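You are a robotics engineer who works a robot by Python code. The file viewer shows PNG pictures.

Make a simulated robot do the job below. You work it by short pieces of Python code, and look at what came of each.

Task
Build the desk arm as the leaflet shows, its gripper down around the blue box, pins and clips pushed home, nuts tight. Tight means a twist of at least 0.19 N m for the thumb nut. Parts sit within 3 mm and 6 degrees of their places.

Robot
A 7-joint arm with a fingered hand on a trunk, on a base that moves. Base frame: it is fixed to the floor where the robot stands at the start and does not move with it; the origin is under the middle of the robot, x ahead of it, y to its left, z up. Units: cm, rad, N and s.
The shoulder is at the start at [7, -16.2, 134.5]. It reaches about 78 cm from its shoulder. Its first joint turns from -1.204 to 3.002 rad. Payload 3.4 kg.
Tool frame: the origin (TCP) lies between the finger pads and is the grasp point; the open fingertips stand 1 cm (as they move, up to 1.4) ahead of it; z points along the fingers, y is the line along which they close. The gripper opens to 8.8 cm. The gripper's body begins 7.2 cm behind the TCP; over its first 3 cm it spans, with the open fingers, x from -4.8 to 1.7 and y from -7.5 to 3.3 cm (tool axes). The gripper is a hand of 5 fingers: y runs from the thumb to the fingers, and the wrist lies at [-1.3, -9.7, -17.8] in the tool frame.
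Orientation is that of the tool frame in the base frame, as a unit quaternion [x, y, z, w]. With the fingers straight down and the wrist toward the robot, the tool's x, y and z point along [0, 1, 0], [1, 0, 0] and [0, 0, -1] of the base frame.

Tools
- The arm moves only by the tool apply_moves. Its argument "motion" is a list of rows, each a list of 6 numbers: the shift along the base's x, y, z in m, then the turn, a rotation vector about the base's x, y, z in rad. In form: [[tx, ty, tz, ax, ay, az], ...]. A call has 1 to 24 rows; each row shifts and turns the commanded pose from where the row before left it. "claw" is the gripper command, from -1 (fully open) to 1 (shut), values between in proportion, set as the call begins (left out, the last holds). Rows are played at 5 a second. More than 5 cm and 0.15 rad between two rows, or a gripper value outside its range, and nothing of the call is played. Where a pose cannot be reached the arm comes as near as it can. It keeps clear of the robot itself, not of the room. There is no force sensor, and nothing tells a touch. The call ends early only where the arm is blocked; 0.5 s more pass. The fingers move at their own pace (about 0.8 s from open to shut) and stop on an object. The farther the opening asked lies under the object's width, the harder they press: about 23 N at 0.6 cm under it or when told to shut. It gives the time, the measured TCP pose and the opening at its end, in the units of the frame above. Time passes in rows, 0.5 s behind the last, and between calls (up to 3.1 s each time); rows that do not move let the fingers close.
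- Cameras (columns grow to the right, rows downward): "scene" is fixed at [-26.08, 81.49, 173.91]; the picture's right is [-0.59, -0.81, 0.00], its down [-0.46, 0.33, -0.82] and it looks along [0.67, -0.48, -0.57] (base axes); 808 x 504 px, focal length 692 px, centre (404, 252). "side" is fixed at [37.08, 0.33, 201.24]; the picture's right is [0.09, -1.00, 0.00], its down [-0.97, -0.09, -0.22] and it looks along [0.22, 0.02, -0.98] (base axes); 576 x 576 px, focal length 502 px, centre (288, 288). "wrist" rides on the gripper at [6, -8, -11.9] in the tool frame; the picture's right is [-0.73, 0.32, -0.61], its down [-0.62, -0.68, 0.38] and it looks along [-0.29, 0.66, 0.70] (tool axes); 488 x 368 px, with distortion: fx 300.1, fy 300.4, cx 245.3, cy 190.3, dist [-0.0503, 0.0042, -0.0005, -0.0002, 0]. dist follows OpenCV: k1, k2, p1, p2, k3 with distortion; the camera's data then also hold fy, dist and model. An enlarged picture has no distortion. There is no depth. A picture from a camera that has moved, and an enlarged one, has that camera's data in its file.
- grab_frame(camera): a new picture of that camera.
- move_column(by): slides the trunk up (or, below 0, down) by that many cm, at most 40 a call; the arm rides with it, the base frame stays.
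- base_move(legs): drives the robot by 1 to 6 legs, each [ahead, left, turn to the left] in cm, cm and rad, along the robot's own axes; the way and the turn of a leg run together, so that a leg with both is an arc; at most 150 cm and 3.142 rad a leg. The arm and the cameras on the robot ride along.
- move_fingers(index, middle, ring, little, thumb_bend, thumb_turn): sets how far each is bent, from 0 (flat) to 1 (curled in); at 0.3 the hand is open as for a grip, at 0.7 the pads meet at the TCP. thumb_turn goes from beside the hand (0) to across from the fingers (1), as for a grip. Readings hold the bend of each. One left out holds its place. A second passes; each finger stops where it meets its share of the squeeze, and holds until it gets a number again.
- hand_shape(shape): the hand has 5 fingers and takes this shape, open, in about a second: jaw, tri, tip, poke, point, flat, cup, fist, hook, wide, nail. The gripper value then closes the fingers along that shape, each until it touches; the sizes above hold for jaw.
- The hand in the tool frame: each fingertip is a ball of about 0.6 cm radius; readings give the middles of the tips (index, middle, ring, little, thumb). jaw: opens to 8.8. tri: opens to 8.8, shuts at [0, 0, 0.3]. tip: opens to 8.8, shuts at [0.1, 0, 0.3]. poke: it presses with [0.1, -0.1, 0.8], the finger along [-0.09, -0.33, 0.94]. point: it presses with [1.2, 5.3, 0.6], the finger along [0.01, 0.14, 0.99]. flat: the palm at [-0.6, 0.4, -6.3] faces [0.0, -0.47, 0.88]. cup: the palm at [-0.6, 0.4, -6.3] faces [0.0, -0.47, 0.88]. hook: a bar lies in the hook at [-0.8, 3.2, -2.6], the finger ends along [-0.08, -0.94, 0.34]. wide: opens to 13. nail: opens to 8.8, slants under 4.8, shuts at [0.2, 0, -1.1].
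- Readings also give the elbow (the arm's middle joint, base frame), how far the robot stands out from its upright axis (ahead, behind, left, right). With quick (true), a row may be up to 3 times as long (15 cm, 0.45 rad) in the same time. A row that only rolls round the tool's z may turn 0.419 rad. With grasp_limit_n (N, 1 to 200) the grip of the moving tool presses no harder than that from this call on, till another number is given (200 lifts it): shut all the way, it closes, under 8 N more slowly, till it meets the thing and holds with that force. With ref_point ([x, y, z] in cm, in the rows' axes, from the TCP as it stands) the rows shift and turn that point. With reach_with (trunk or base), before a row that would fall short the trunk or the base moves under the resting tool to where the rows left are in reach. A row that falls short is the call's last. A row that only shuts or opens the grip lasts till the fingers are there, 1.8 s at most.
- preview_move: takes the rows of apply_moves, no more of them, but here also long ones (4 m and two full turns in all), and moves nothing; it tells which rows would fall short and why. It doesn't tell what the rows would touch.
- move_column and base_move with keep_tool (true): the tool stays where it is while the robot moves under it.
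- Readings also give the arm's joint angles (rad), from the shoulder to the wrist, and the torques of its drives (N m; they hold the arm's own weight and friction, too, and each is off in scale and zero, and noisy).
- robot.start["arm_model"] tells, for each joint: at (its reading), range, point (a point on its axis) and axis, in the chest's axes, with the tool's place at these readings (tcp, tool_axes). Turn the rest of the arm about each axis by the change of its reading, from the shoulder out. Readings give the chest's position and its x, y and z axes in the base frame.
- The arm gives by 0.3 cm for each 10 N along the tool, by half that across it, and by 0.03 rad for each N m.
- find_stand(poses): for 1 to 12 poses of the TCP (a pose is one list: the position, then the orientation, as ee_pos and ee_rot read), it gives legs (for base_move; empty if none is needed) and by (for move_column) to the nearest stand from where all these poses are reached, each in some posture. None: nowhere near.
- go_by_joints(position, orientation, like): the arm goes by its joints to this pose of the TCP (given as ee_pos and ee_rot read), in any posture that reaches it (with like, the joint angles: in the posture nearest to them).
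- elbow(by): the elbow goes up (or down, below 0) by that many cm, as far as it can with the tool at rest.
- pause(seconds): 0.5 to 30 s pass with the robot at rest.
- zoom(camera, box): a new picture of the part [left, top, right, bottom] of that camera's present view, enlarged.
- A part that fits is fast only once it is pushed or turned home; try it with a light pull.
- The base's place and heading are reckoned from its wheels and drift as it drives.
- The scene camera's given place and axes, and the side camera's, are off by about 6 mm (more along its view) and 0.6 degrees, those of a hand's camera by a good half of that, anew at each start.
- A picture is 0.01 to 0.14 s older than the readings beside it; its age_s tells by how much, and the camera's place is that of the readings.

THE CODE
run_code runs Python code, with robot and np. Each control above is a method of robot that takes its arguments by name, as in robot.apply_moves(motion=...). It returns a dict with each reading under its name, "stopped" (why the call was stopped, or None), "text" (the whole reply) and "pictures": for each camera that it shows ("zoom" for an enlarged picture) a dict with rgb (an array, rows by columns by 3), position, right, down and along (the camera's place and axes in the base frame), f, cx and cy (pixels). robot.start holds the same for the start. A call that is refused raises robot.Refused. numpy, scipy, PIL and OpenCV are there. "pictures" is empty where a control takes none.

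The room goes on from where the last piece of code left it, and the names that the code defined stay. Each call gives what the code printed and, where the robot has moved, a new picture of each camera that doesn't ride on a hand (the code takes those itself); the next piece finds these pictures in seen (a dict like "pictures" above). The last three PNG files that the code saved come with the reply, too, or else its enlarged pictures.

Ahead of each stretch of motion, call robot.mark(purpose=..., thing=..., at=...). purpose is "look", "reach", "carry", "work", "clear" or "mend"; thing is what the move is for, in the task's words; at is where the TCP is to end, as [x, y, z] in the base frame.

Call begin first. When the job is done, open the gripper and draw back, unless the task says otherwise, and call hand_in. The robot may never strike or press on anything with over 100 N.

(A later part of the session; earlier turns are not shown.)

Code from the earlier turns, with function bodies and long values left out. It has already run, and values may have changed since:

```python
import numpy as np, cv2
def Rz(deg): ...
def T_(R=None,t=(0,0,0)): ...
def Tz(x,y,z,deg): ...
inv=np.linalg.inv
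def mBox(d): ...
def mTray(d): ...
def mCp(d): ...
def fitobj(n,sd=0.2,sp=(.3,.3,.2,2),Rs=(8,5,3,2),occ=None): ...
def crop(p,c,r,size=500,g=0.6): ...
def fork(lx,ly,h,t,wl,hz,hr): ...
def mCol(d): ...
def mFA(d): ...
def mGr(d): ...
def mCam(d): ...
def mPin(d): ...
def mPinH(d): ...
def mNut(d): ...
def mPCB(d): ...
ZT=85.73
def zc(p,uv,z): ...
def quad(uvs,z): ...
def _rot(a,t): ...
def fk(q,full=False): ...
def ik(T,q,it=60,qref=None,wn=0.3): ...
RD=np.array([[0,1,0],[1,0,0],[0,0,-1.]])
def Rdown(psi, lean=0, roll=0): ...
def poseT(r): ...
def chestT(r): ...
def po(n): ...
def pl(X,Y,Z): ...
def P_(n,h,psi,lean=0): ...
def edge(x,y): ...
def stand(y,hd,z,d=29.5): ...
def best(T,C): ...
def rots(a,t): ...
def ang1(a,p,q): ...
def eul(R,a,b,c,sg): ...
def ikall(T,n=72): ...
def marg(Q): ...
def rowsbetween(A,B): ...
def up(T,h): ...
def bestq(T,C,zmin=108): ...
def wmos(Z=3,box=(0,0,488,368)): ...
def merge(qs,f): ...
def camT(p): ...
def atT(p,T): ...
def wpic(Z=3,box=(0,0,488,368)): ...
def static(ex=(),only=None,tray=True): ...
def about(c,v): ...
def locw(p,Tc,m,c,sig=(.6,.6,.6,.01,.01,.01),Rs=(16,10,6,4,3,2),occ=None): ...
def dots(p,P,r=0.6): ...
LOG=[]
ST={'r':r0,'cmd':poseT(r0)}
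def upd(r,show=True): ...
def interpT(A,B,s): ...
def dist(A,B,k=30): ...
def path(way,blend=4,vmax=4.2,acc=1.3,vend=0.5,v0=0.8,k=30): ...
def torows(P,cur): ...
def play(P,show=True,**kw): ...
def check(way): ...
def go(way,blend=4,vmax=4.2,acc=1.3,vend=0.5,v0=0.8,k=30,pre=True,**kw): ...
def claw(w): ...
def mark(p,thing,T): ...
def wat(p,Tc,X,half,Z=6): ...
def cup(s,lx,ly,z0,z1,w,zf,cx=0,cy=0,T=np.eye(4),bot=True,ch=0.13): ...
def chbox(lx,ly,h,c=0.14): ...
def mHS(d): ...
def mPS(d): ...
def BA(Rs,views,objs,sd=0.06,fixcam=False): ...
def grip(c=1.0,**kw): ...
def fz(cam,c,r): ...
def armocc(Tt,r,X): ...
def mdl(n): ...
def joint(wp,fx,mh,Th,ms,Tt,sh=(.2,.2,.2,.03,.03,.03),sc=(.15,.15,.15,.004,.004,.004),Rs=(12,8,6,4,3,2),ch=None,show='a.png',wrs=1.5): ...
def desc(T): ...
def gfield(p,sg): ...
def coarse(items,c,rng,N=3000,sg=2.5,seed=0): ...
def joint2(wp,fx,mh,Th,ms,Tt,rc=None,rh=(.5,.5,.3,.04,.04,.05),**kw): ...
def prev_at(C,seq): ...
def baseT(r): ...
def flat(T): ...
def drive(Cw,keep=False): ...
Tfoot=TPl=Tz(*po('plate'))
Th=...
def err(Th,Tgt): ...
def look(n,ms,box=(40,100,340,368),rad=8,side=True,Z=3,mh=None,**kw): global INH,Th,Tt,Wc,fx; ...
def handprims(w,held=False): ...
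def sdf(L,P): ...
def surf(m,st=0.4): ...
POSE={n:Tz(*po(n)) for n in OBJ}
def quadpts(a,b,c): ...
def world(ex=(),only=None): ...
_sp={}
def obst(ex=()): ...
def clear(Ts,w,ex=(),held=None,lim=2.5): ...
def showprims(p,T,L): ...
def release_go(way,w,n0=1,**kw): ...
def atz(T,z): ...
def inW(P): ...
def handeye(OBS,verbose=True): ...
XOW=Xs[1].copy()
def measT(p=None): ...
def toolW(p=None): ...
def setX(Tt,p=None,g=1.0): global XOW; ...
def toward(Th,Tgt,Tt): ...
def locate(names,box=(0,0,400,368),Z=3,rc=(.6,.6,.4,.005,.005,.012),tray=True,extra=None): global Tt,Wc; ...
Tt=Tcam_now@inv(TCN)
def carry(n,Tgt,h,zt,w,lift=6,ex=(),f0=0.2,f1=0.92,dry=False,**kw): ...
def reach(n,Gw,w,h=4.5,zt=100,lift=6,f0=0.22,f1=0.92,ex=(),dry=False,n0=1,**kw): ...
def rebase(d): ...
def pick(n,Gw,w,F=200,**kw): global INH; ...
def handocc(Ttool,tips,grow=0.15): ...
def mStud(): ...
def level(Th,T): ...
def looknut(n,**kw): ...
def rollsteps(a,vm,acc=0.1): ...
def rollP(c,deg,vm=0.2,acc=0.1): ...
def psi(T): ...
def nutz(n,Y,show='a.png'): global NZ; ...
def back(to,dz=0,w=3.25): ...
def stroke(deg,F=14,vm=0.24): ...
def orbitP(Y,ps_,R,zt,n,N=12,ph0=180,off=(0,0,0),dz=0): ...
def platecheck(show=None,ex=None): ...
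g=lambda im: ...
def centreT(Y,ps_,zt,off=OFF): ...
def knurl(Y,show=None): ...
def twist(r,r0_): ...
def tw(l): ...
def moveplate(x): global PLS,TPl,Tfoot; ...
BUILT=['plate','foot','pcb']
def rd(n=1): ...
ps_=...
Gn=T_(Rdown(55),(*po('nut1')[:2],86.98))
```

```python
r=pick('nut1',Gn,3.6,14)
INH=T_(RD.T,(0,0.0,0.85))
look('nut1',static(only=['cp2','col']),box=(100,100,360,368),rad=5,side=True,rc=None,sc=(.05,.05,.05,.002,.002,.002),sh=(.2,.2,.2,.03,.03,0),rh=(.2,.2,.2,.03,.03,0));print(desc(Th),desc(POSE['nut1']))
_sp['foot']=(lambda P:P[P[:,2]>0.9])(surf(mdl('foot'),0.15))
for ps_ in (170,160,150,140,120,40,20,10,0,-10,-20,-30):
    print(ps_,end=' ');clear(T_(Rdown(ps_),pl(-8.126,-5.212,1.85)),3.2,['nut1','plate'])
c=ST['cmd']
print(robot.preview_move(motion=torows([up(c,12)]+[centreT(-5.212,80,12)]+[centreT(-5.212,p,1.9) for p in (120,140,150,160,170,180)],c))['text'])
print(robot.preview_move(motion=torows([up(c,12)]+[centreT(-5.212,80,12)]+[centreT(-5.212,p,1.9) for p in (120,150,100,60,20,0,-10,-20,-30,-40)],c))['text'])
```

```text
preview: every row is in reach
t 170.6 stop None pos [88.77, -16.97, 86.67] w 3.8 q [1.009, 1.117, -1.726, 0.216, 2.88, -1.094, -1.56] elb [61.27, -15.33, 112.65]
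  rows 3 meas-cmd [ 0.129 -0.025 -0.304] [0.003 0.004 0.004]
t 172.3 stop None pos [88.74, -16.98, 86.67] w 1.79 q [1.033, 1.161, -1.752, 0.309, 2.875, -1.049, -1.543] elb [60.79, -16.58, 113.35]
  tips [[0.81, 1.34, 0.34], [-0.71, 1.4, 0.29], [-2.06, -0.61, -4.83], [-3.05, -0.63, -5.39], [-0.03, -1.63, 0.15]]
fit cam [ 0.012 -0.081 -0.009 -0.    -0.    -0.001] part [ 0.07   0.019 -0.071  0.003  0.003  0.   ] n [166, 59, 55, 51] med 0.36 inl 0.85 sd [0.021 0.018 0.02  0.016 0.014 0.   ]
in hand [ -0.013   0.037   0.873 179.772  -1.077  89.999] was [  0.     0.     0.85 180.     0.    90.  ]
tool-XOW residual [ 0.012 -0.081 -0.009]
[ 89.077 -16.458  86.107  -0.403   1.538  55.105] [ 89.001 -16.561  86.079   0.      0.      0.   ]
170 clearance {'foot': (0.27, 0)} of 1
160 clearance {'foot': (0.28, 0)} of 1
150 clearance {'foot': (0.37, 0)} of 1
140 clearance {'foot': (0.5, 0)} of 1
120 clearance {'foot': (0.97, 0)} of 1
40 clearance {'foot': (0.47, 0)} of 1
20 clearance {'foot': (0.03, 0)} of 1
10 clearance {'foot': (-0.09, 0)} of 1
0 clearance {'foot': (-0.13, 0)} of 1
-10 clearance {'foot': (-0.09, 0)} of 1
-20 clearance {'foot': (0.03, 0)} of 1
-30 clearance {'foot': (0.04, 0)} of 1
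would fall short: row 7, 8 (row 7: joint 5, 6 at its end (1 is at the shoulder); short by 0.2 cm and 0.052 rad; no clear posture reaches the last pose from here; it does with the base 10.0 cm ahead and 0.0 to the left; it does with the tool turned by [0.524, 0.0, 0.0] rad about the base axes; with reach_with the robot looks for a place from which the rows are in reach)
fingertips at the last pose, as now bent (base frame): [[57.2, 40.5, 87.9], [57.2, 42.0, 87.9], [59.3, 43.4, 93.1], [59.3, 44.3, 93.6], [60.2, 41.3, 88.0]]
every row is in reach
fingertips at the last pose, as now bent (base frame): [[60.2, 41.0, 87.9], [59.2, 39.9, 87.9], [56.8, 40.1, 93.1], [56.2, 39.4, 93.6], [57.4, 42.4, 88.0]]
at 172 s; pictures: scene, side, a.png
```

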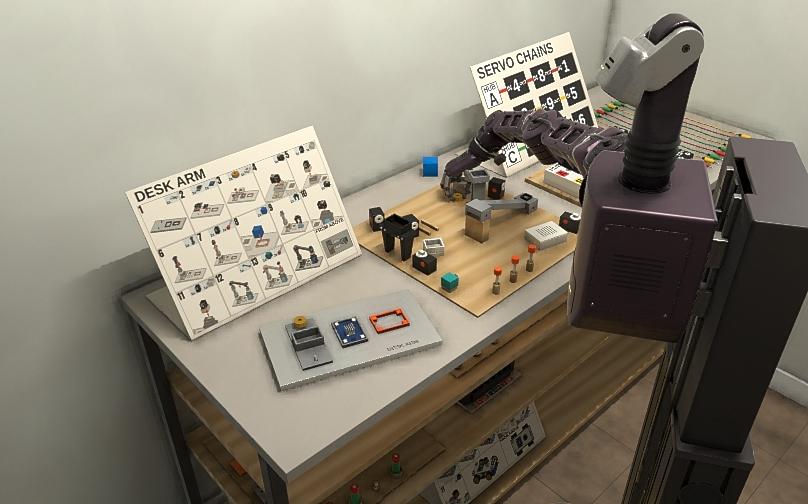

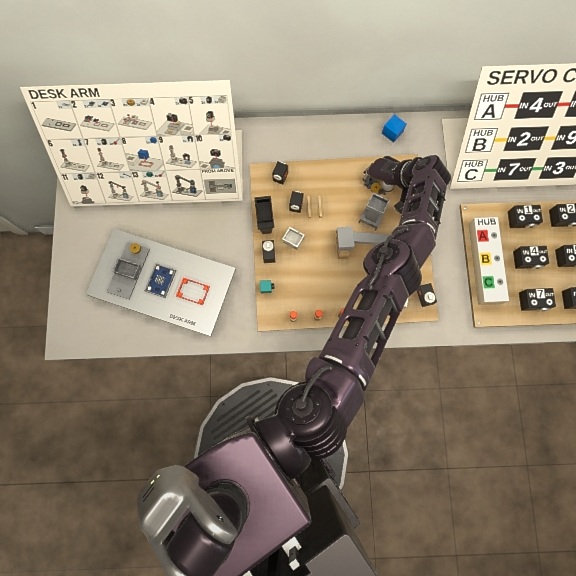

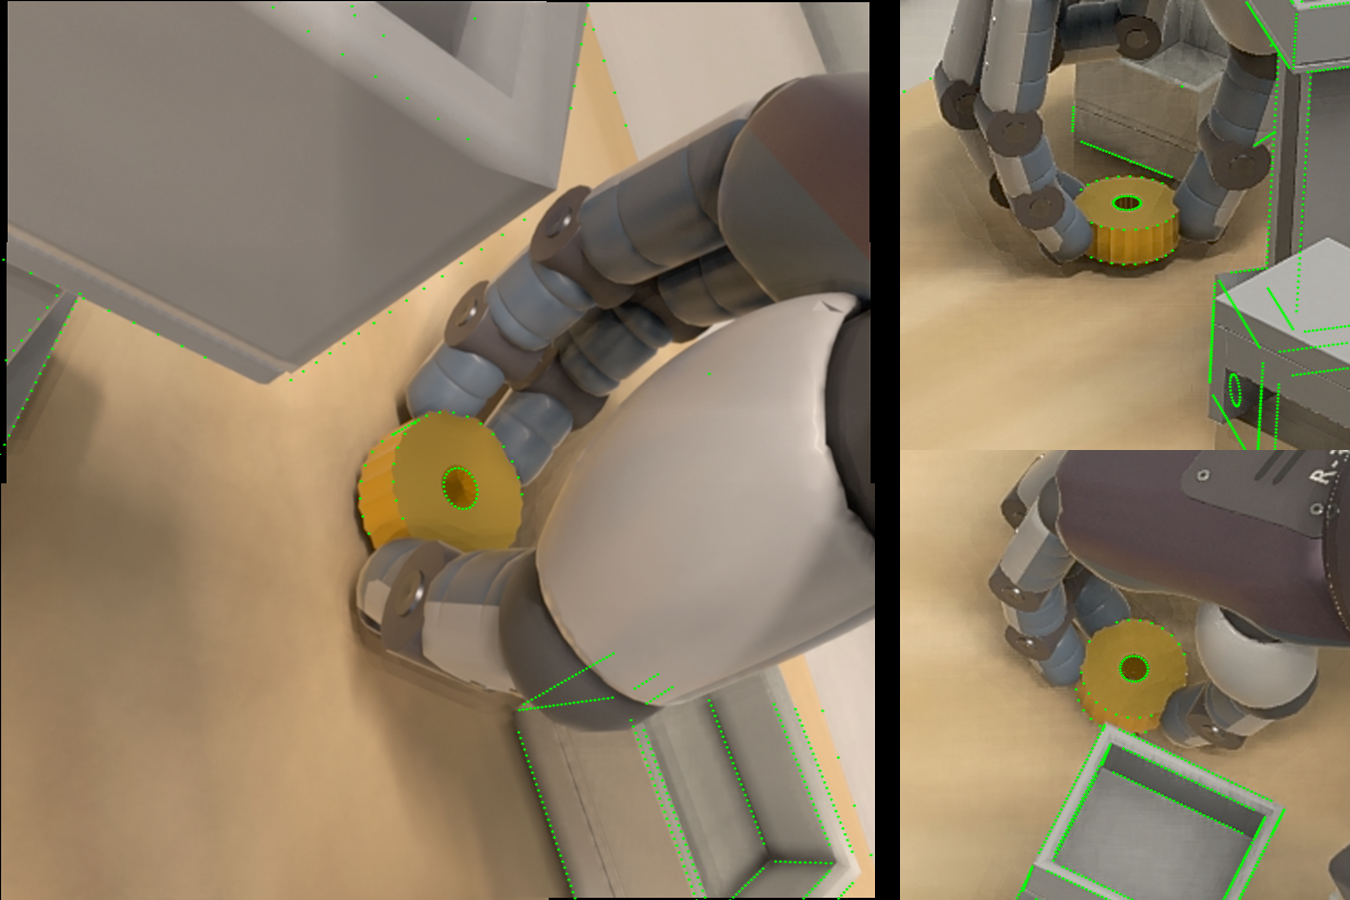

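```python
INH=T_(RD.T,INH[:3,3])
Tn=T_(Rz(150),pl(-8.126,-5.212,1.6))
r=carry('nut1',Tn,0.9,101,2.4,lift=11,f0=.12)
looknut('nut1');err(Th,Tn)
```

```text
clearance {'cp2': (2.38, 0), 'col': (2.11, 0), 'plate': (1.28, 21), 'foot': (1.08, 21)} of 22
preview: every row is in reach
t 177.1 stop None pos [58.58, 41.3, 89.74] w 1.72 q [1.311, 0.188, -1.581, 0.829, 2.079, -1.218, -1.459] elb [59.22, 13.24, 113.63]
  rows 22 meas-cmd [-0.035 -0.082 -0.026] [-0.001  0.     0.002]
fit cam [-0.006 -0.008 -0.019  0.     0.002  0.005] part [-0.004  0.007 -0.002  0.001  0.002  0.   ] n [560, 47, 7, 53] med 0.42 inl 0.79 sd [0.022 0.024 0.032 0.022 0.023 0.   ]
in hand [  -0.021    0.038    0.855 -179.512   -2.421   90.001] was [ -0.013   0.037   0.873 180.      0.     90.   ]
tool-XOW residual [0.019 0.21  0.022]
nut in plate frame [  -8.155   -5.248    2.561    0.798    2.22  -106.601]
error in target frame (cm,deg) [ 0.043 -0.018  0.961  0.798  2.22  -0.029]
at 177 s; pictures: scene, side, a.png
```

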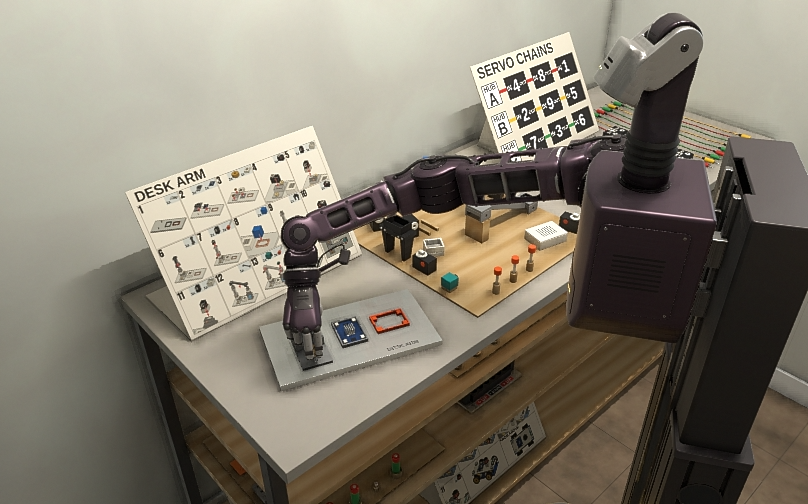

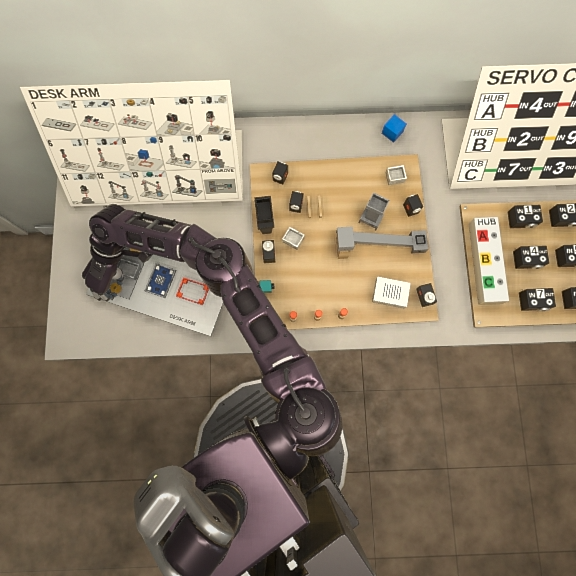

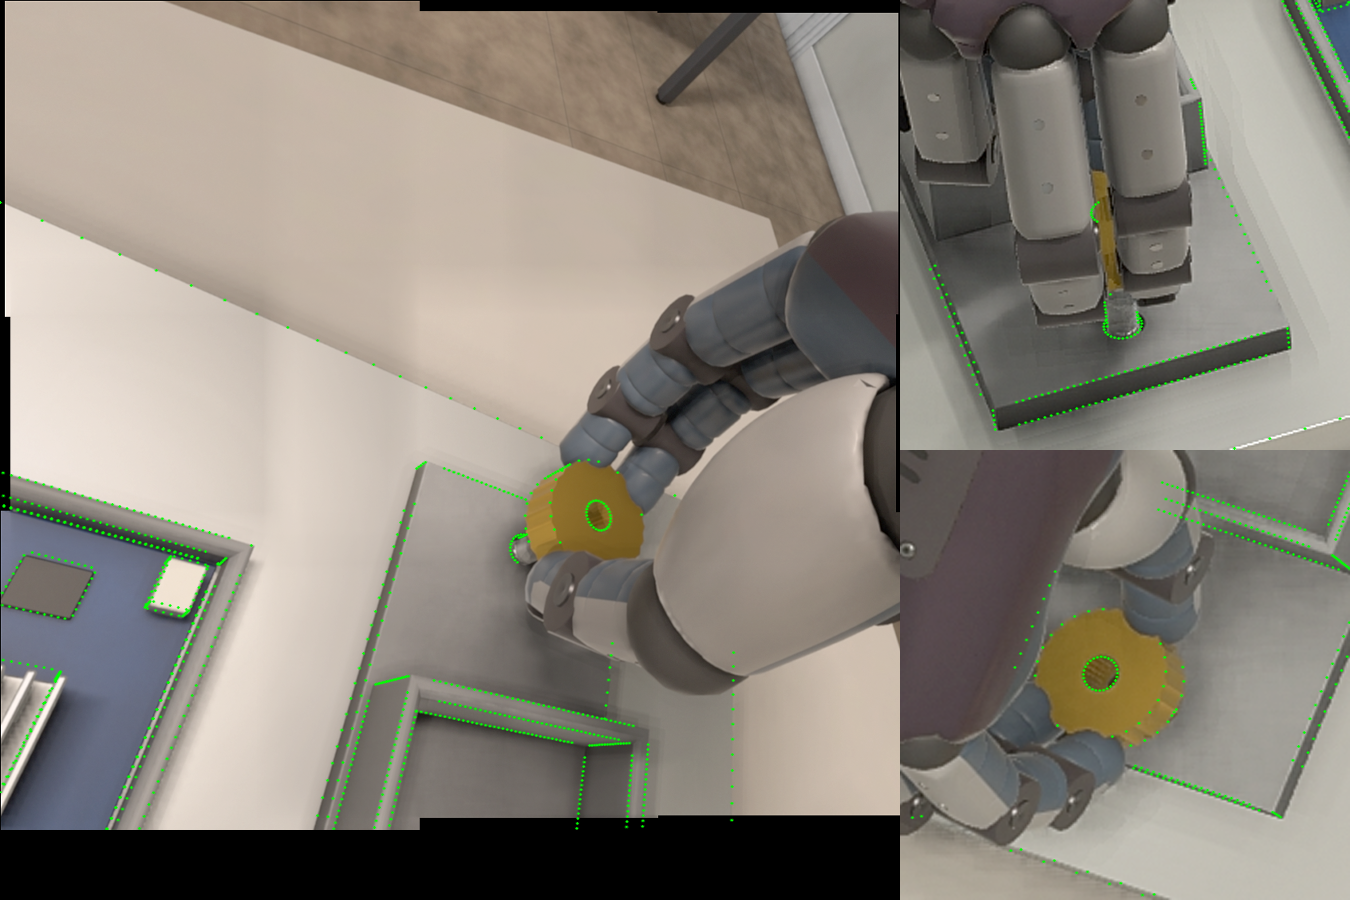

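```python
N=toward(level(Th,Tn),up(Tn,0.5),Tt)
r=play([N,up(N,-.25),up(N,-.5),up(N,-.72),up(N,-.9)]);print(r['joint torques'])
looknut('nut1')
```

```text
t 178.3 stop None pos [58.72, 41.4, 88.49] w 1.75 q [1.285, 0.162, -1.573, 0.768, 2.073, -1.22, -1.499] elb [58.5, 14.07, 113.15]
  rows 5 meas-cmd [0.077 0.055 0.085] [ 0.002 -0.     0.002]
[16.18, -0.42, 3.11, -0.28, 0.11, 0.45, -0.14]
fit cam [-0.01   0.007 -0.027 -0.001  0.001  0.003] part [ 0.004 -0.001  0.028  0.005  0.001  0.   ] n [533, 46, 9, 53] med 0.35 inl 0.87 sd [0.021 0.023 0.028 0.021 0.023 0.   ]
in hand [   0.044    0.01     0.766 -179.626   -2.144   90.003] was [  -0.021    0.038    0.855 -179.512   -2.421   90.001]
tool-XOW residual [-0.029  0.011 -0.049]
nut in plate frame [  -8.124   -5.182    1.379    0.648    1.921 -106.547]
at 178 s; pictures: scene, side, a.png
```

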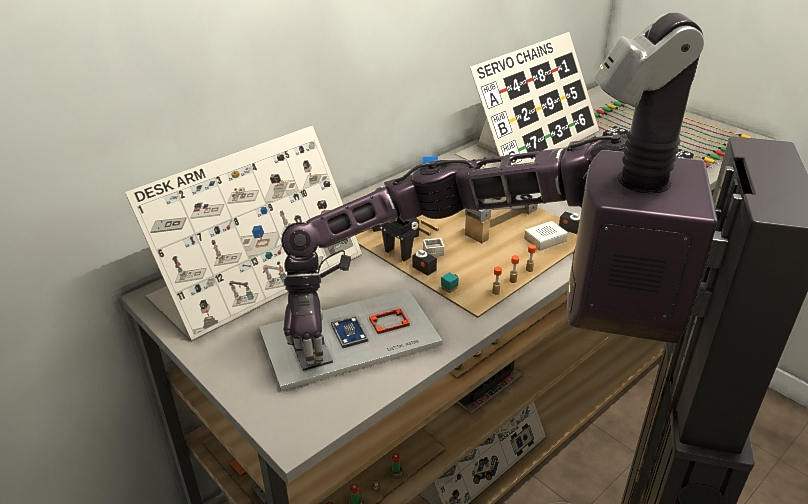

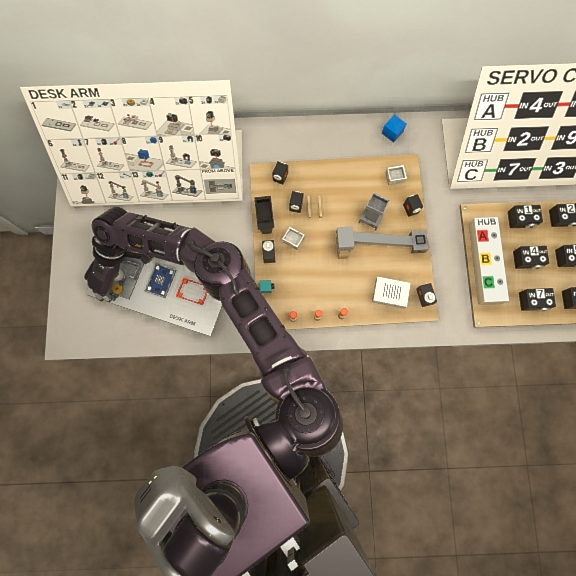

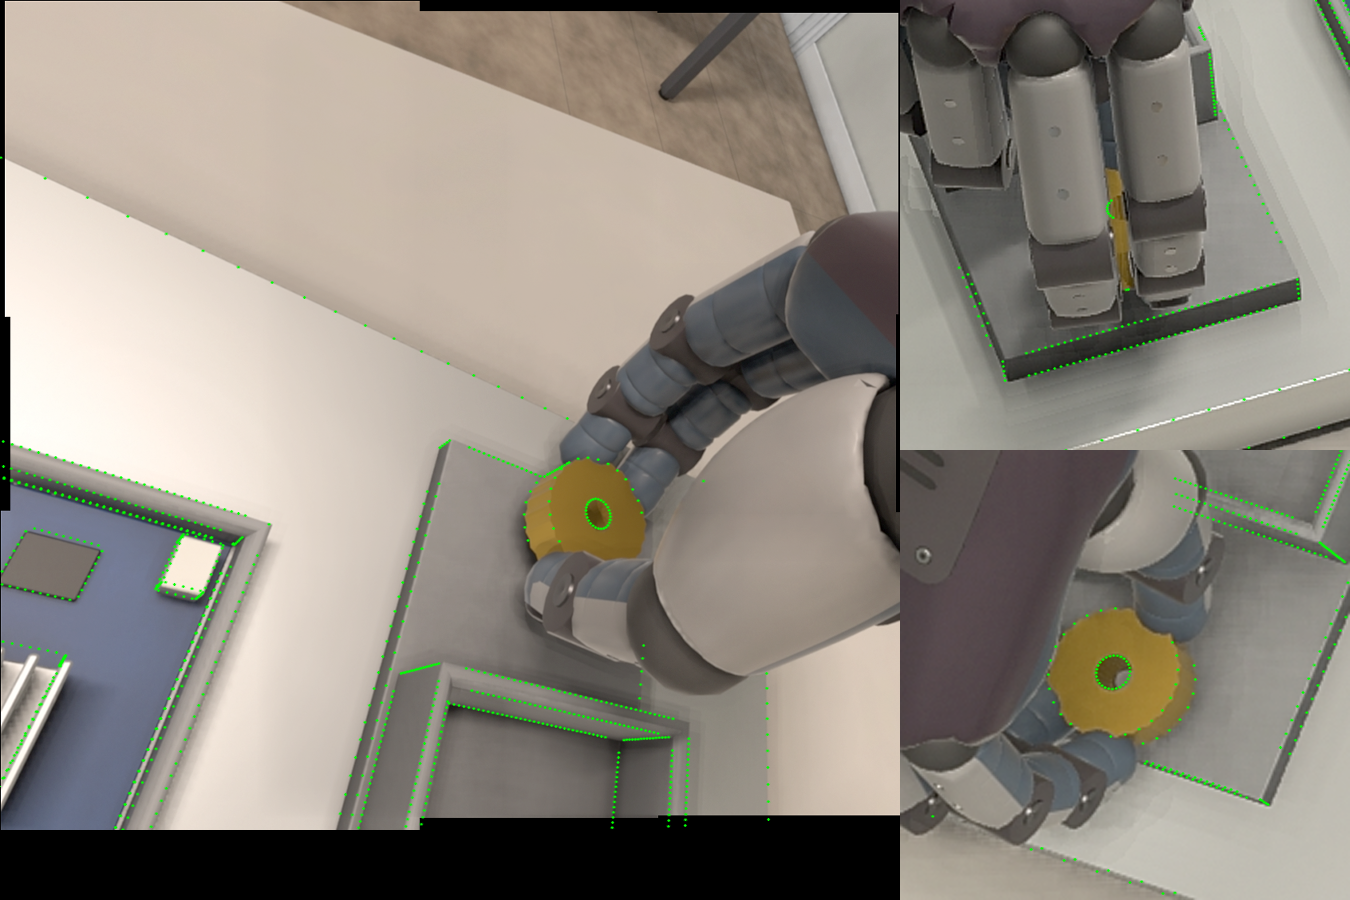

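```python
mark('work','thumb nut',ST['cmd'])
P=rollP(ST['cmd'],-142,0.22);assert check(P)
r=play(P);print(tw(r));NZ=1.34;nutz('nut1',-5.212,'b.png')
r=back(154,w=3.2);nutz('nut1',-5.212);print(desc(inv(TPl)@toolW()))
```

```text
preview: every row is in reach
t 181.2 stop None pos [58.63, 41.25, 88.5] w 1.72 q [1.497, 0.059, -2.033, 1.414, 0.949, -1.393, 2.129] elb [57.34, 16.84, 117.81]
  rows 13 meas-cmd [-0.013 -0.095  0.095] [ 0.004 -0.005  0.003]
(np.float64(0.07107606148248709), array([-0.159,  0.205, -0.03 ]))
nut z 1.347 [-0.003  0.001] [44, 0] sd 0.023 med 0.29
t 185.7 stop None pos [58.75, 41.29, 88.29] w 3.34 q [1.314, 0.112, -1.66, 0.665, 2.178, -1.274, -1.627] elb [57.6, 15.33, 113.24]
  rows 12 meas-cmd [ 0.107 -0.055 -0.115] [-0.004  0.005  0.003]
nut z 1.341 [ 0.    -0.001] [5, 81] sd 0.037 med 0.39
[ -8.045  -5.027   1.897 179.816  -0.346 -11.796]
at 186 s; pictures: scene, side, b.png, a.png
```

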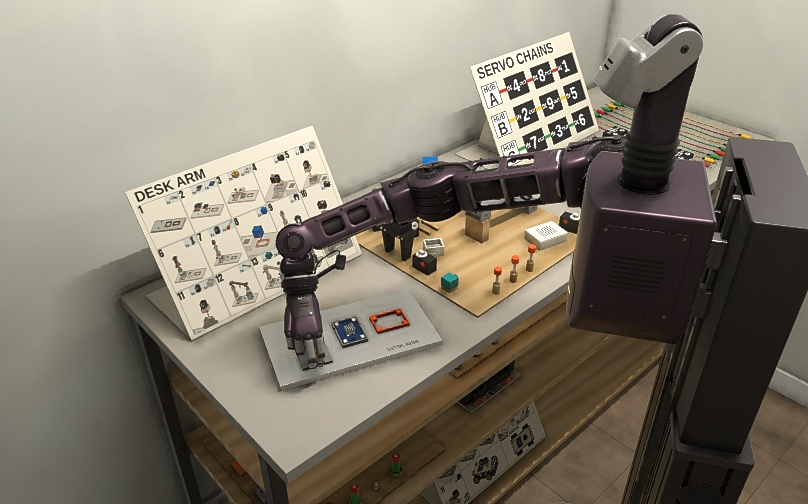

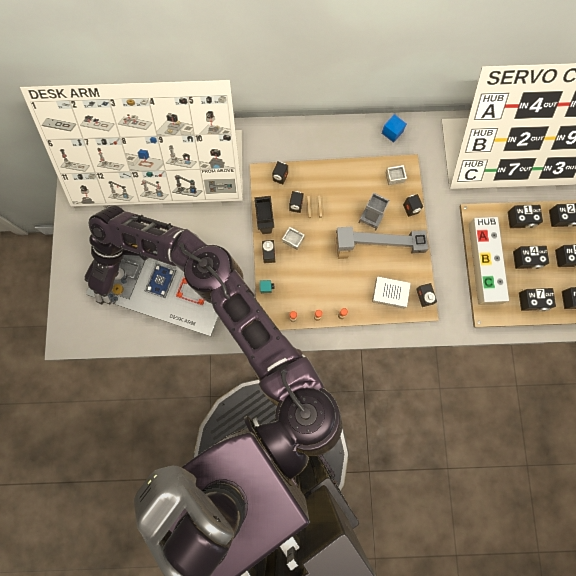

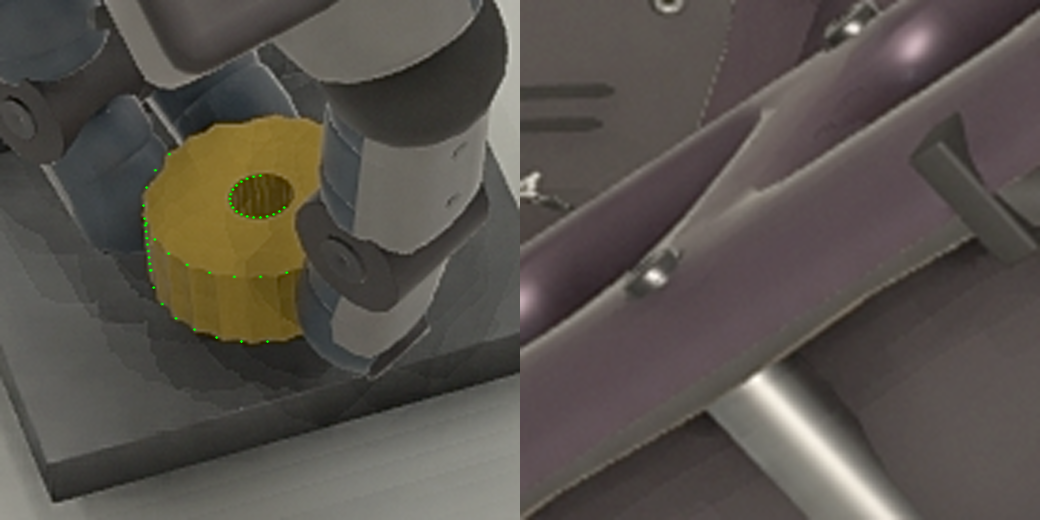

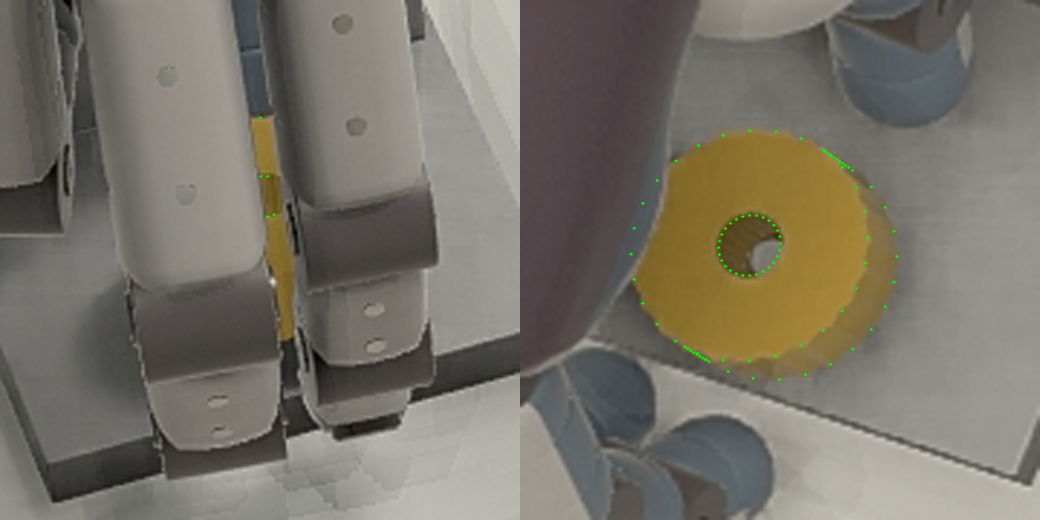

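```python
for k in range(10):
    r=stroke(-146)
    if r['stopped']: break
    nutz('nut1',-5.212,'b.png');zz=NZ
    r=back(154,w=3.2,dz=(-0.1 if k==3 else 0))
    if r['stopped'] or zz<1.012: break
nutz('nut1',-5.212);platecheck()
```

```text
stroke end t 189.9 tq [17.5, 0.88, 3.54, -1.66, -0.5, -0.51, 0.1] w 1.53 dev [-0.083 -0.045 -0.265] [ 0.004 -0.005  0.003] tips [ 0.81  1.31  0.33 -0.77  1.35  0.3   0.   -1.5   0.22]
nut z 1.302 [-0.002  0.   ] [37, 0] sd 0.025 med 0.24
t 193.6 stop None pos [58.8, 41.34, 88.3] w 3.3 q [1.328, 0.124, -1.693, 0.693, 2.215, -1.251, -1.628] elb [57.9, 14.68, 113.41]
  rows 11 meas-cmd [ 0.157 -0.005 -0.105] [0.007 0.007 0.003]
stroke end t 197.4 tq [18.06, 1.52, 4.11, -1.65, -0.5, -0.82, 0.05] w 1.67 dev [ 0.037 -0.095 -0.195] [-0.002 -0.003  0.005] tips [ 0.68  1.23  0.29 -0.82  1.32  0.24 -0.03 -1.46  0.24]
nut z 1.264 [-0.003  0.   ] [41, 0] sd 0.024 med 0.30
t 201.6 stop None pos [58.57, 41.17, 88.29] w 3.26 q [1.318, 0.119, -1.667, 0.681, 2.187, -1.267, -1.621] elb [57.7, 14.94, 113.41]
  rows 11 meas-cmd [-0.073 -0.175 -0.115] [-0.001  0.008  0.003]
stroke end t 205.4 tq [16.51, 0.6, 3.53, -1.41, -0.34, -0.8, -0.08] w 1.5 dev [ 0.057 -0.145 -0.185] [0.007 0.001 0.   ] tips [ 0.64  1.3   0.34 -0.57  1.33  0.32 -0.07 -1.64  0.16]
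nut z 1.229 [-0.001  0.   ] [55, 0] sd 0.021 med 0.33
t 209.4 stop None pos [58.61, 41.31, 88.33] w 3.27 q [1.312, 0.115, -1.66, 0.677, 2.176, -1.267, -1.623] elb [57.7, 15.09, 113.4]
  rows 11 meas-cmd [-0.033 -0.035 -0.075] [-0.001  0.008  0.002]
stroke end t 213.1 tq [17.26, 1.51, 3.82, -1.45, -0.31, -0.74, -0.05] w 1.56 dev [-0.043 -0.035 -0.085] [ 0.003 -0.007  0.   ] tips [ 0.66  1.29  0.3  -0.8   1.19  0.28 -0.08 -1.39  0.15]
nut z 1.182 [-0.002  0.   ] [41, 0] sd 0.023 med 0.29
t 217.1 stop None pos [58.67, 41.3, 88.26] w 3.22 q [1.318, 0.129, -1.663, 0.7, 2.18, -1.258, -1.618] elb [57.87, 14.8, 113.24]
  rows 12 meas-cmd [ 0.027 -0.045 -0.045] [0.006 0.005 0.003]
stroke end t 221.3 tq [16.41, 1.44, 3.31, -1.83, -0.21, -1.19, 0.06] w 1.72 dev [-0.203 -0.055 -0.125] [ 0.002 -0.001 -0.002] tips [ 0.68  1.35  0.25 -0.72  1.54  0.31 -0.08 -1.49  0.23]
nut z 1.145 [-0.002  0.   ] [42, 0] sd 0.023 med 0.18
t 225.1 stop None pos [58.45, 41.24, 88.21] w 3.4 q [1.3, 0.11, -1.637, 0.663, 2.154, -1.276, -1.625] elb [57.47, 14.89, 113.27]
  rows 11 meas-cmd [-0.193 -0.105 -0.095] [-0.002  0.009  0.003]
stroke end t 229.2 tq [16.74, 0.91, 3.91, -1.11, -0.29, -0.26, 0.05] w 1.61 dev [ 0.037  0.005 -0.235] [ 0.003 -0.004  0.   ] tips [ 0.64  1.34  0.28 -0.77  1.23  0.3  -0.11 -1.66  0.26]
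nut z 1.108 [-0.003  0.001] [39, 0] sd 0.024 med 0.25
t 233.1 stop None pos [58.59, 41.31, 88.21] w 3.3 q [1.316, 0.12, -1.665, 0.679, 2.189, -1.267, -1.628] elb [58.02, 14.82, 113.31]
  rows 11 meas-cmd [-0.053 -0.035 -0.095] [0.004 0.011 0.005]
stroke end t 236.9 tq [17.52, 1.18, 4.04, -1.3, -0.45, -0.43, 0.01] w 1.75 dev [ 0.027 -0.065 -0.155] [0.001 0.    0.003] tips [ 0.66  1.29  0.34 -0.63  1.32  0.3   0.   -1.63  0.21]
nut z 1.070 [-0.002  0.   ] [47, 0] sd 0.022 med 0.31
t 240.8 stop None pos [58.71, 41.27, 88.17] w 3.31 q [1.316, 0.11, -1.681, 0.663, 2.201, -1.265, -1.637] elb [57.53, 15.37, 113.17]
  rows 11 meas-cmd [ 0.067 -0.075 -0.135] [-0.001  0.008  0.003]
stroke end t 244.9 tq [16.52, -0.45, 4.09, -1.63, -0.48, -0.22, 0.02] w 1.58 dev [ 0.037 -0.045 -0.115] [ 0.005 -0.004  0.   ] tips [ 0.71  1.37  0.36 -0.69  1.29  0.27 -0.13 -1.56  0.19]
nut z 1.033 [-0.002  0.   ] [49, 0] sd 0.021 med 0.36
t 248.8 stop None pos [58.62, 41.2, 88.29] w 3.33 q [1.306, 0.12, -1.641, 0.682, 2.159, -1.267, -1.616] elb [57.49, 15.3, 112.92]
  rows 11 meas-cmd [-0.023 -0.145 -0.015] [ 0.     0.006 -0.003]
stroke end t 253.2 tq [16.03, 1.18, 3.68, -1.28, -0.35, -0.59, 0.01] w 1.68 dev [ 0.007 -0.065 -0.045] [ 0.001 -0.005  0.002] tips [ 0.8   1.13  0.32 -0.7   1.31  0.29  0.07 -1.62  0.22]
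nut z 0.990 [-0.002  0.   ] [49, 0] sd 0.022 med 0.35
t 257.0 stop None pos [58.61, 41.29, 88.28] w 3.35 q [1.295, 0.113, -1.618, 0.667, 2.135, -1.279, -1.625] elb [57.54, 14.81, 113.38]
  rows 11 meas-cmd [-0.033 -0.055 -0.025] [0.001 0.004 0.005]
nut z 0.988 [-0.001 -0.   ] [4, 83] sd 0.040 med 0.29
plate shift [-0.002  0.004 -0.022] [943, 513] 0.9471153846153846
at 257 s; pictures: scene, side, b.png, a.png
```

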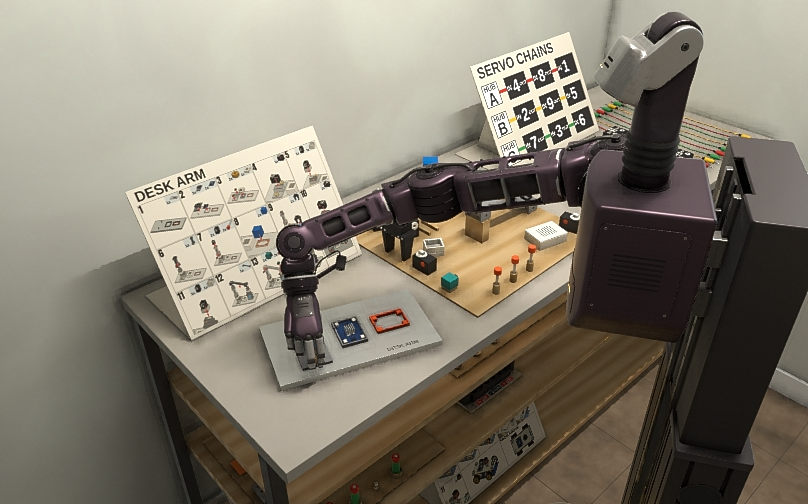

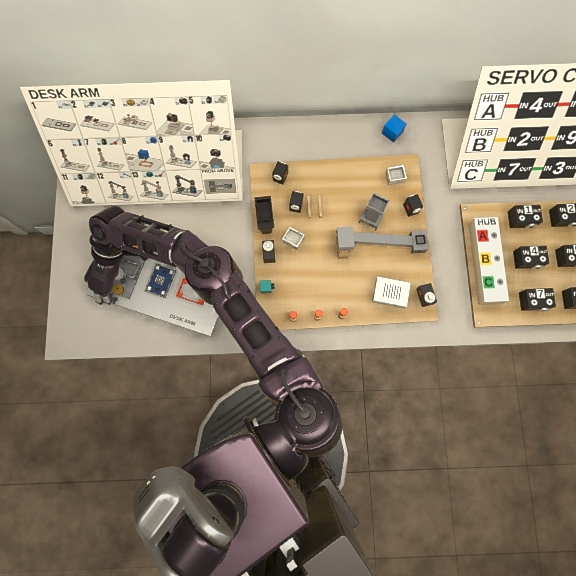

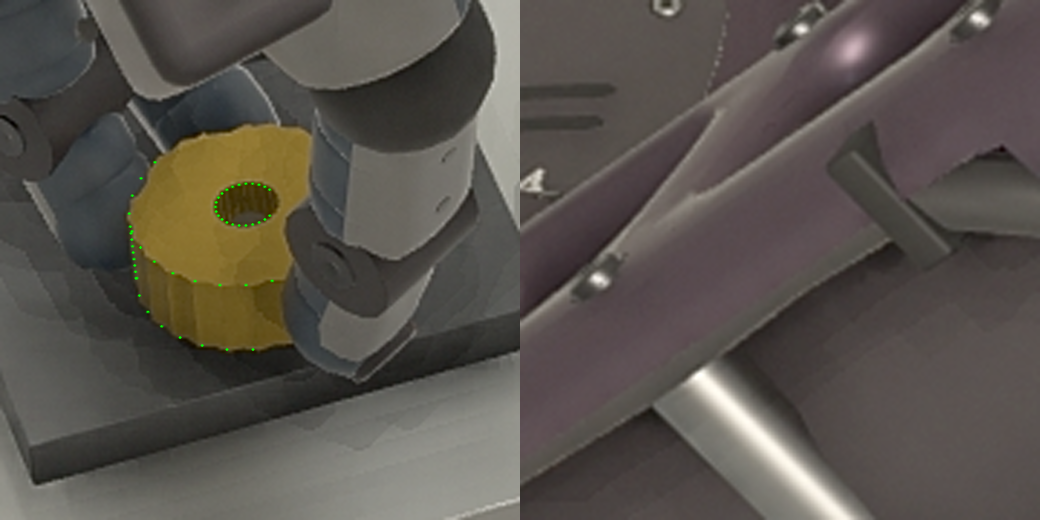

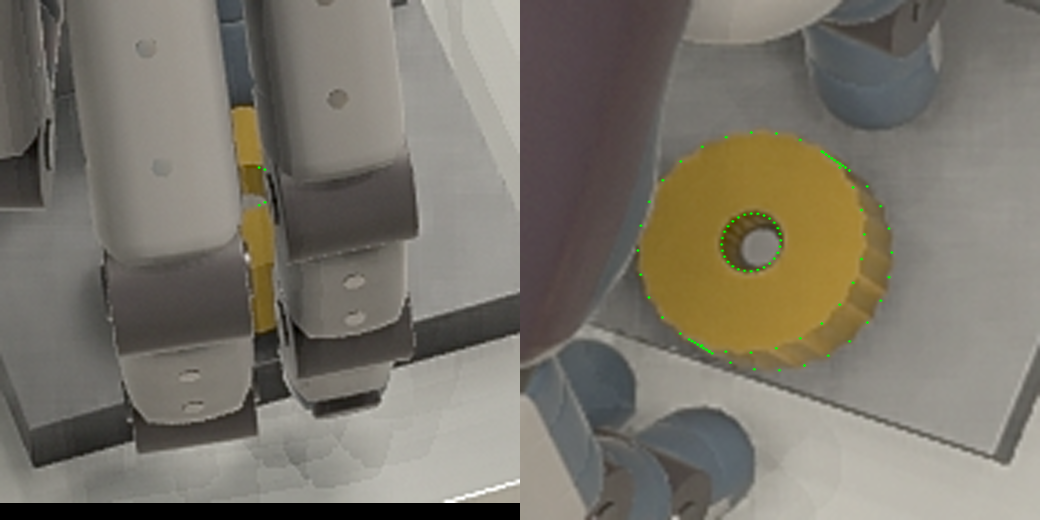

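```python
r=stroke(-37.5,F=200,vm=0.18);rd(1);ph=knurl(-5.212)
for k in range(8):
    t_=np.mean([tw(l)[0] for l in LOG[-2:]])
    if t_>0.12: break
    r=play(rollP(ST['cmd'],-13,0.12),show=False);rd(1);ph=knurl(-5.212,'a.png')
```

```text
stroke end t 259.4 tq [18.86, 1.43, 5.04, -1.23, -0.01, 1.2, 0.03] w 1.43 dev [-0.133 -0.105 -0.135] [ 0.004  0.008 -0.   ] tips [ 0.83  1.19  0.3  -0.64  1.45  0.29 -0.03 -1.53  0.27]
twist [ 0.112 -0.003] M [-0.903 -0.571  0.43 ] tips [ 0.83  1.19 -0.64  1.45 -0.03 -1.53]
teeth 26 phase 5.1 amp 0.83 n 138 psi 117.1 in hand 8.0
twist [ 0.101 -0.058] M [-0.925 -0.509  0.365] tips [ 0.83  1.19 -1.09  1.16  0.08 -1.33]
teeth 26 phase 6.8 amp 0.94 n 131 psi 104.2 in hand 7.6
twist [0.034 0.013] M [-0.233  0.227 -0.084] tips [ 0.72  1.33 -0.71  1.3  -0.14 -1.43]
teeth 24 phase 5.4 amp 1.09 n 146 psi 91.4 in hand 4.0
twist [0.208 0.124] M [-0.455  0.01   0.193] tips [ 0.83  1.4  -0.64  1.27 -0.06 -1.57]
teeth 24 phase 12.8 amp 1.28 n 153 psi 78.3 in hand 9.5
at 265 s; pictures: scene, side, a.png
```

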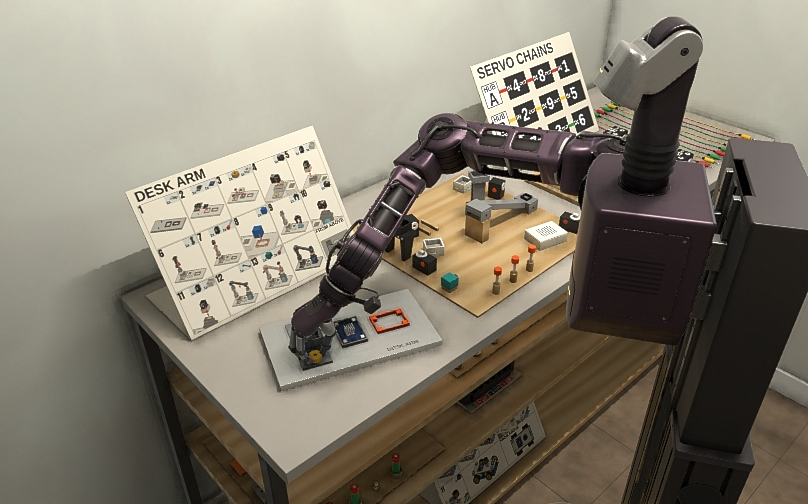

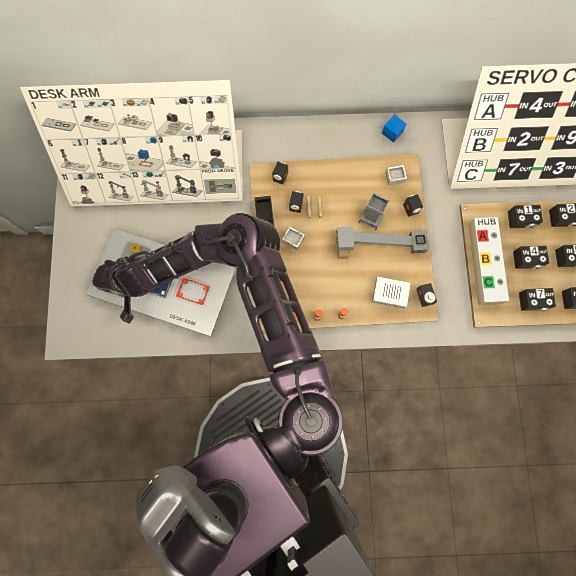

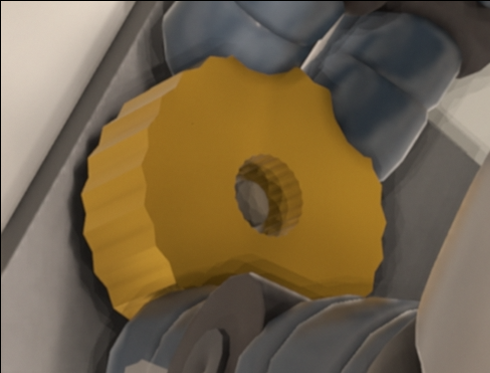

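```python
r=play(rollP(ST['cmd'],-10,0.1));rd(2);ph=knurl(-5.212,'a.png')
```

```text
t 265.4 stop None pos [58.74, 41.16, 88.23] w 1.37 q [1.497, 0.354, -2.007, 1.588, 0.813, -0.73, 1.194] elb [62.27, 9.15, 117.9]
  rows 3 meas-cmd [ 0.097 -0.185 -0.075] [0.005 0.006 0.006]
twist [0.313 0.245 0.233] M [-0.954  0.45   0.087] tips [ 0.78  1.39 -0.99  1.12 -0.06 -1.57]
teeth 24 phase 4.8 amp 1.33 n 159 psi 68.5 in hand 11.3
at 266 s; pictures: scene, side, a.png
```

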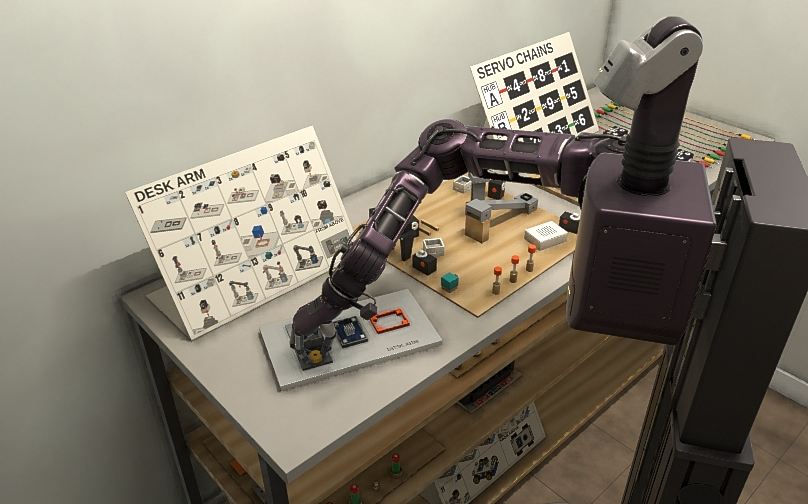

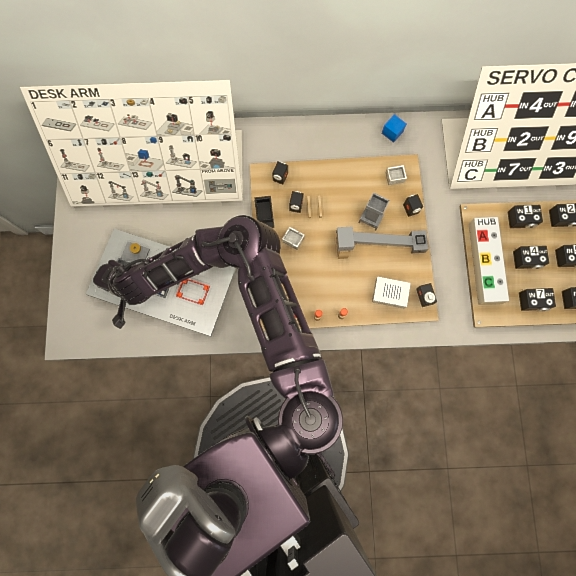

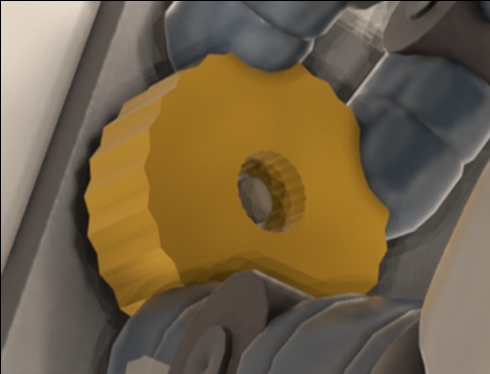

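```python
r=play(rollP(ST['cmd'],-5,0.1));rd(1);ph=knurl(-5.212,'a.png')
POSE['nut1']=TPl@Tz(-8.126,-5.212,0.97,0);BUILT.append('nut1');PLS=static(only=BUILT,tray=False)
Gc=T_(Rdown(po('cover')[3]),(*po('cover')[:2],ZT+1.9))
clear([up(Gc,h) for h in (0,2,4)],7.2,['cover']);reach('cover',Gc,7.2,h=4,zt=100,ex=['nut1','plate','foot'],dry=True)
```

```text
t 267.3 stop None pos [58.84, 41.21, 88.15] w 1.45 q [1.489, 0.342, -1.998, 1.599, 0.77, -0.81, 1.302] elb [62.1, 9.49, 117.7]
  rows 2 meas-cmd [ 0.197 -0.135 -0.155] [-0.    -0.001  0.002]
twist [0.279 0.241] M [-0.66   0.749 -0.101] tips [ 0.46  1.52 -0.93  1.    0.   -1.5 ]
teeth 24 phase 3.9 amp 1.41 n 176 psi 63.1 in hand 0.8
clearance {} of 3
clearance {} of 19
preview: would fall short: row 3, 4, 5 (row 3: joint 4 at its end (1 is at the shoulder); short by 33.0 cm and 0.628 rad; another posture of the arm reaches the last pose; with reach_with the robot looks for a place from which the rows are in reach)
at 268 s; pictures: scene, side, a.png
```

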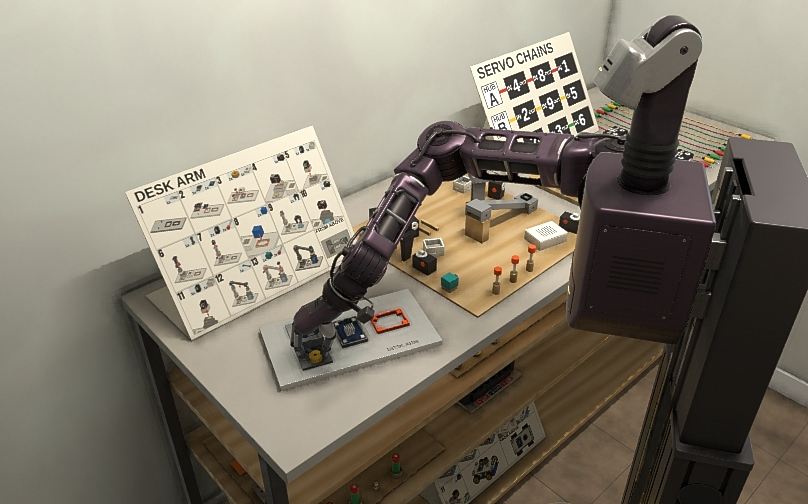

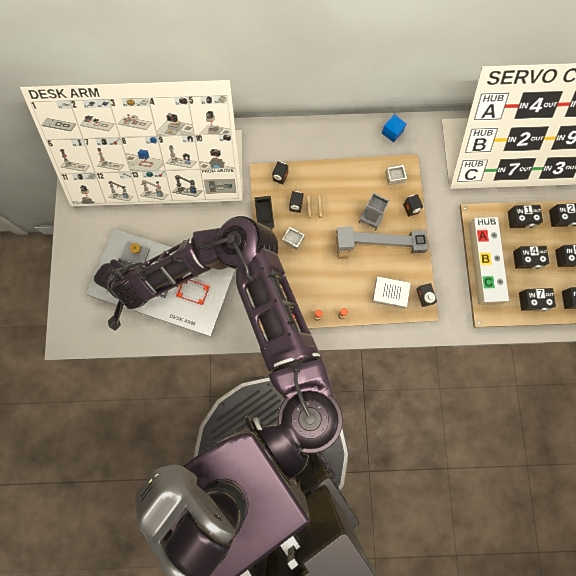

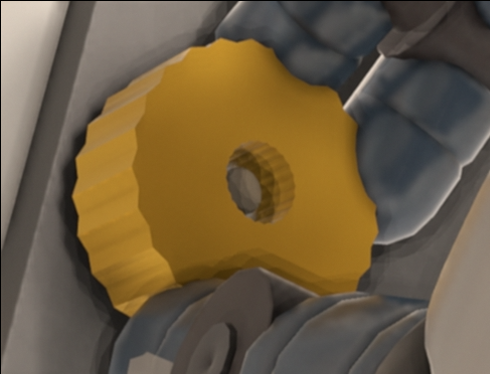

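```python
def via(A,B,s,xyz): T=interpT(A,B,s);T[:3,3]=xyz;return T
c=ST['cmd'];H=XOW@up(Gc,4.5)
way=[up(c,6),via(c,H,.3,(66,22,99.5)),via(c,H,.65,(72,-6,101)),via(c,H,.97,(64,-20.5,99)),H]
P=path([c]+way,7,4.6,1.4,.6);print(len(P));clear(inW(P),3.4,['nut1','plate','foot'])
mark('reach','cover',XOW@Gc)
r=release_go(way,3.4,blend=7)
locate(['cover','fa','hsB','pin2','pin1','col'],box=(0,0,400,368));moveplate(platecheck())
```

```text
20
clearance {} of 20
preview: every row is in reach
t 273.8 stop None pos [62.99, -21.58, 91.99] w 3.57 q [1.738, 2.45, -2.093, 2.293, 0.661, -0.911, 0.963] elb [30.74, -33.47, 116.38]
  rows 21 meas-cmd [ 0.105 -0.048  0.042] [ 0.003 -0.001 -0.002]
fit cam [-0.001  0.007  0.018  0.    -0.001 -0.   ] part [0. 0. 0. 0. 0. 0.] n [779] med 0.28 inl 0.83 sd [0. 0. 0. 0. 0. 0.]
tool [ 63.296 -21.377  92.074 179.909  -0.135  83.348] resid [-0.019 -0.022 -0.1   -0.087  0.02  -0.013]
plate shift [-0.003  0.005 -0.018] [950, 980] 0.9404145077720207
at 274 s; pictures: scene, side, a.png
```

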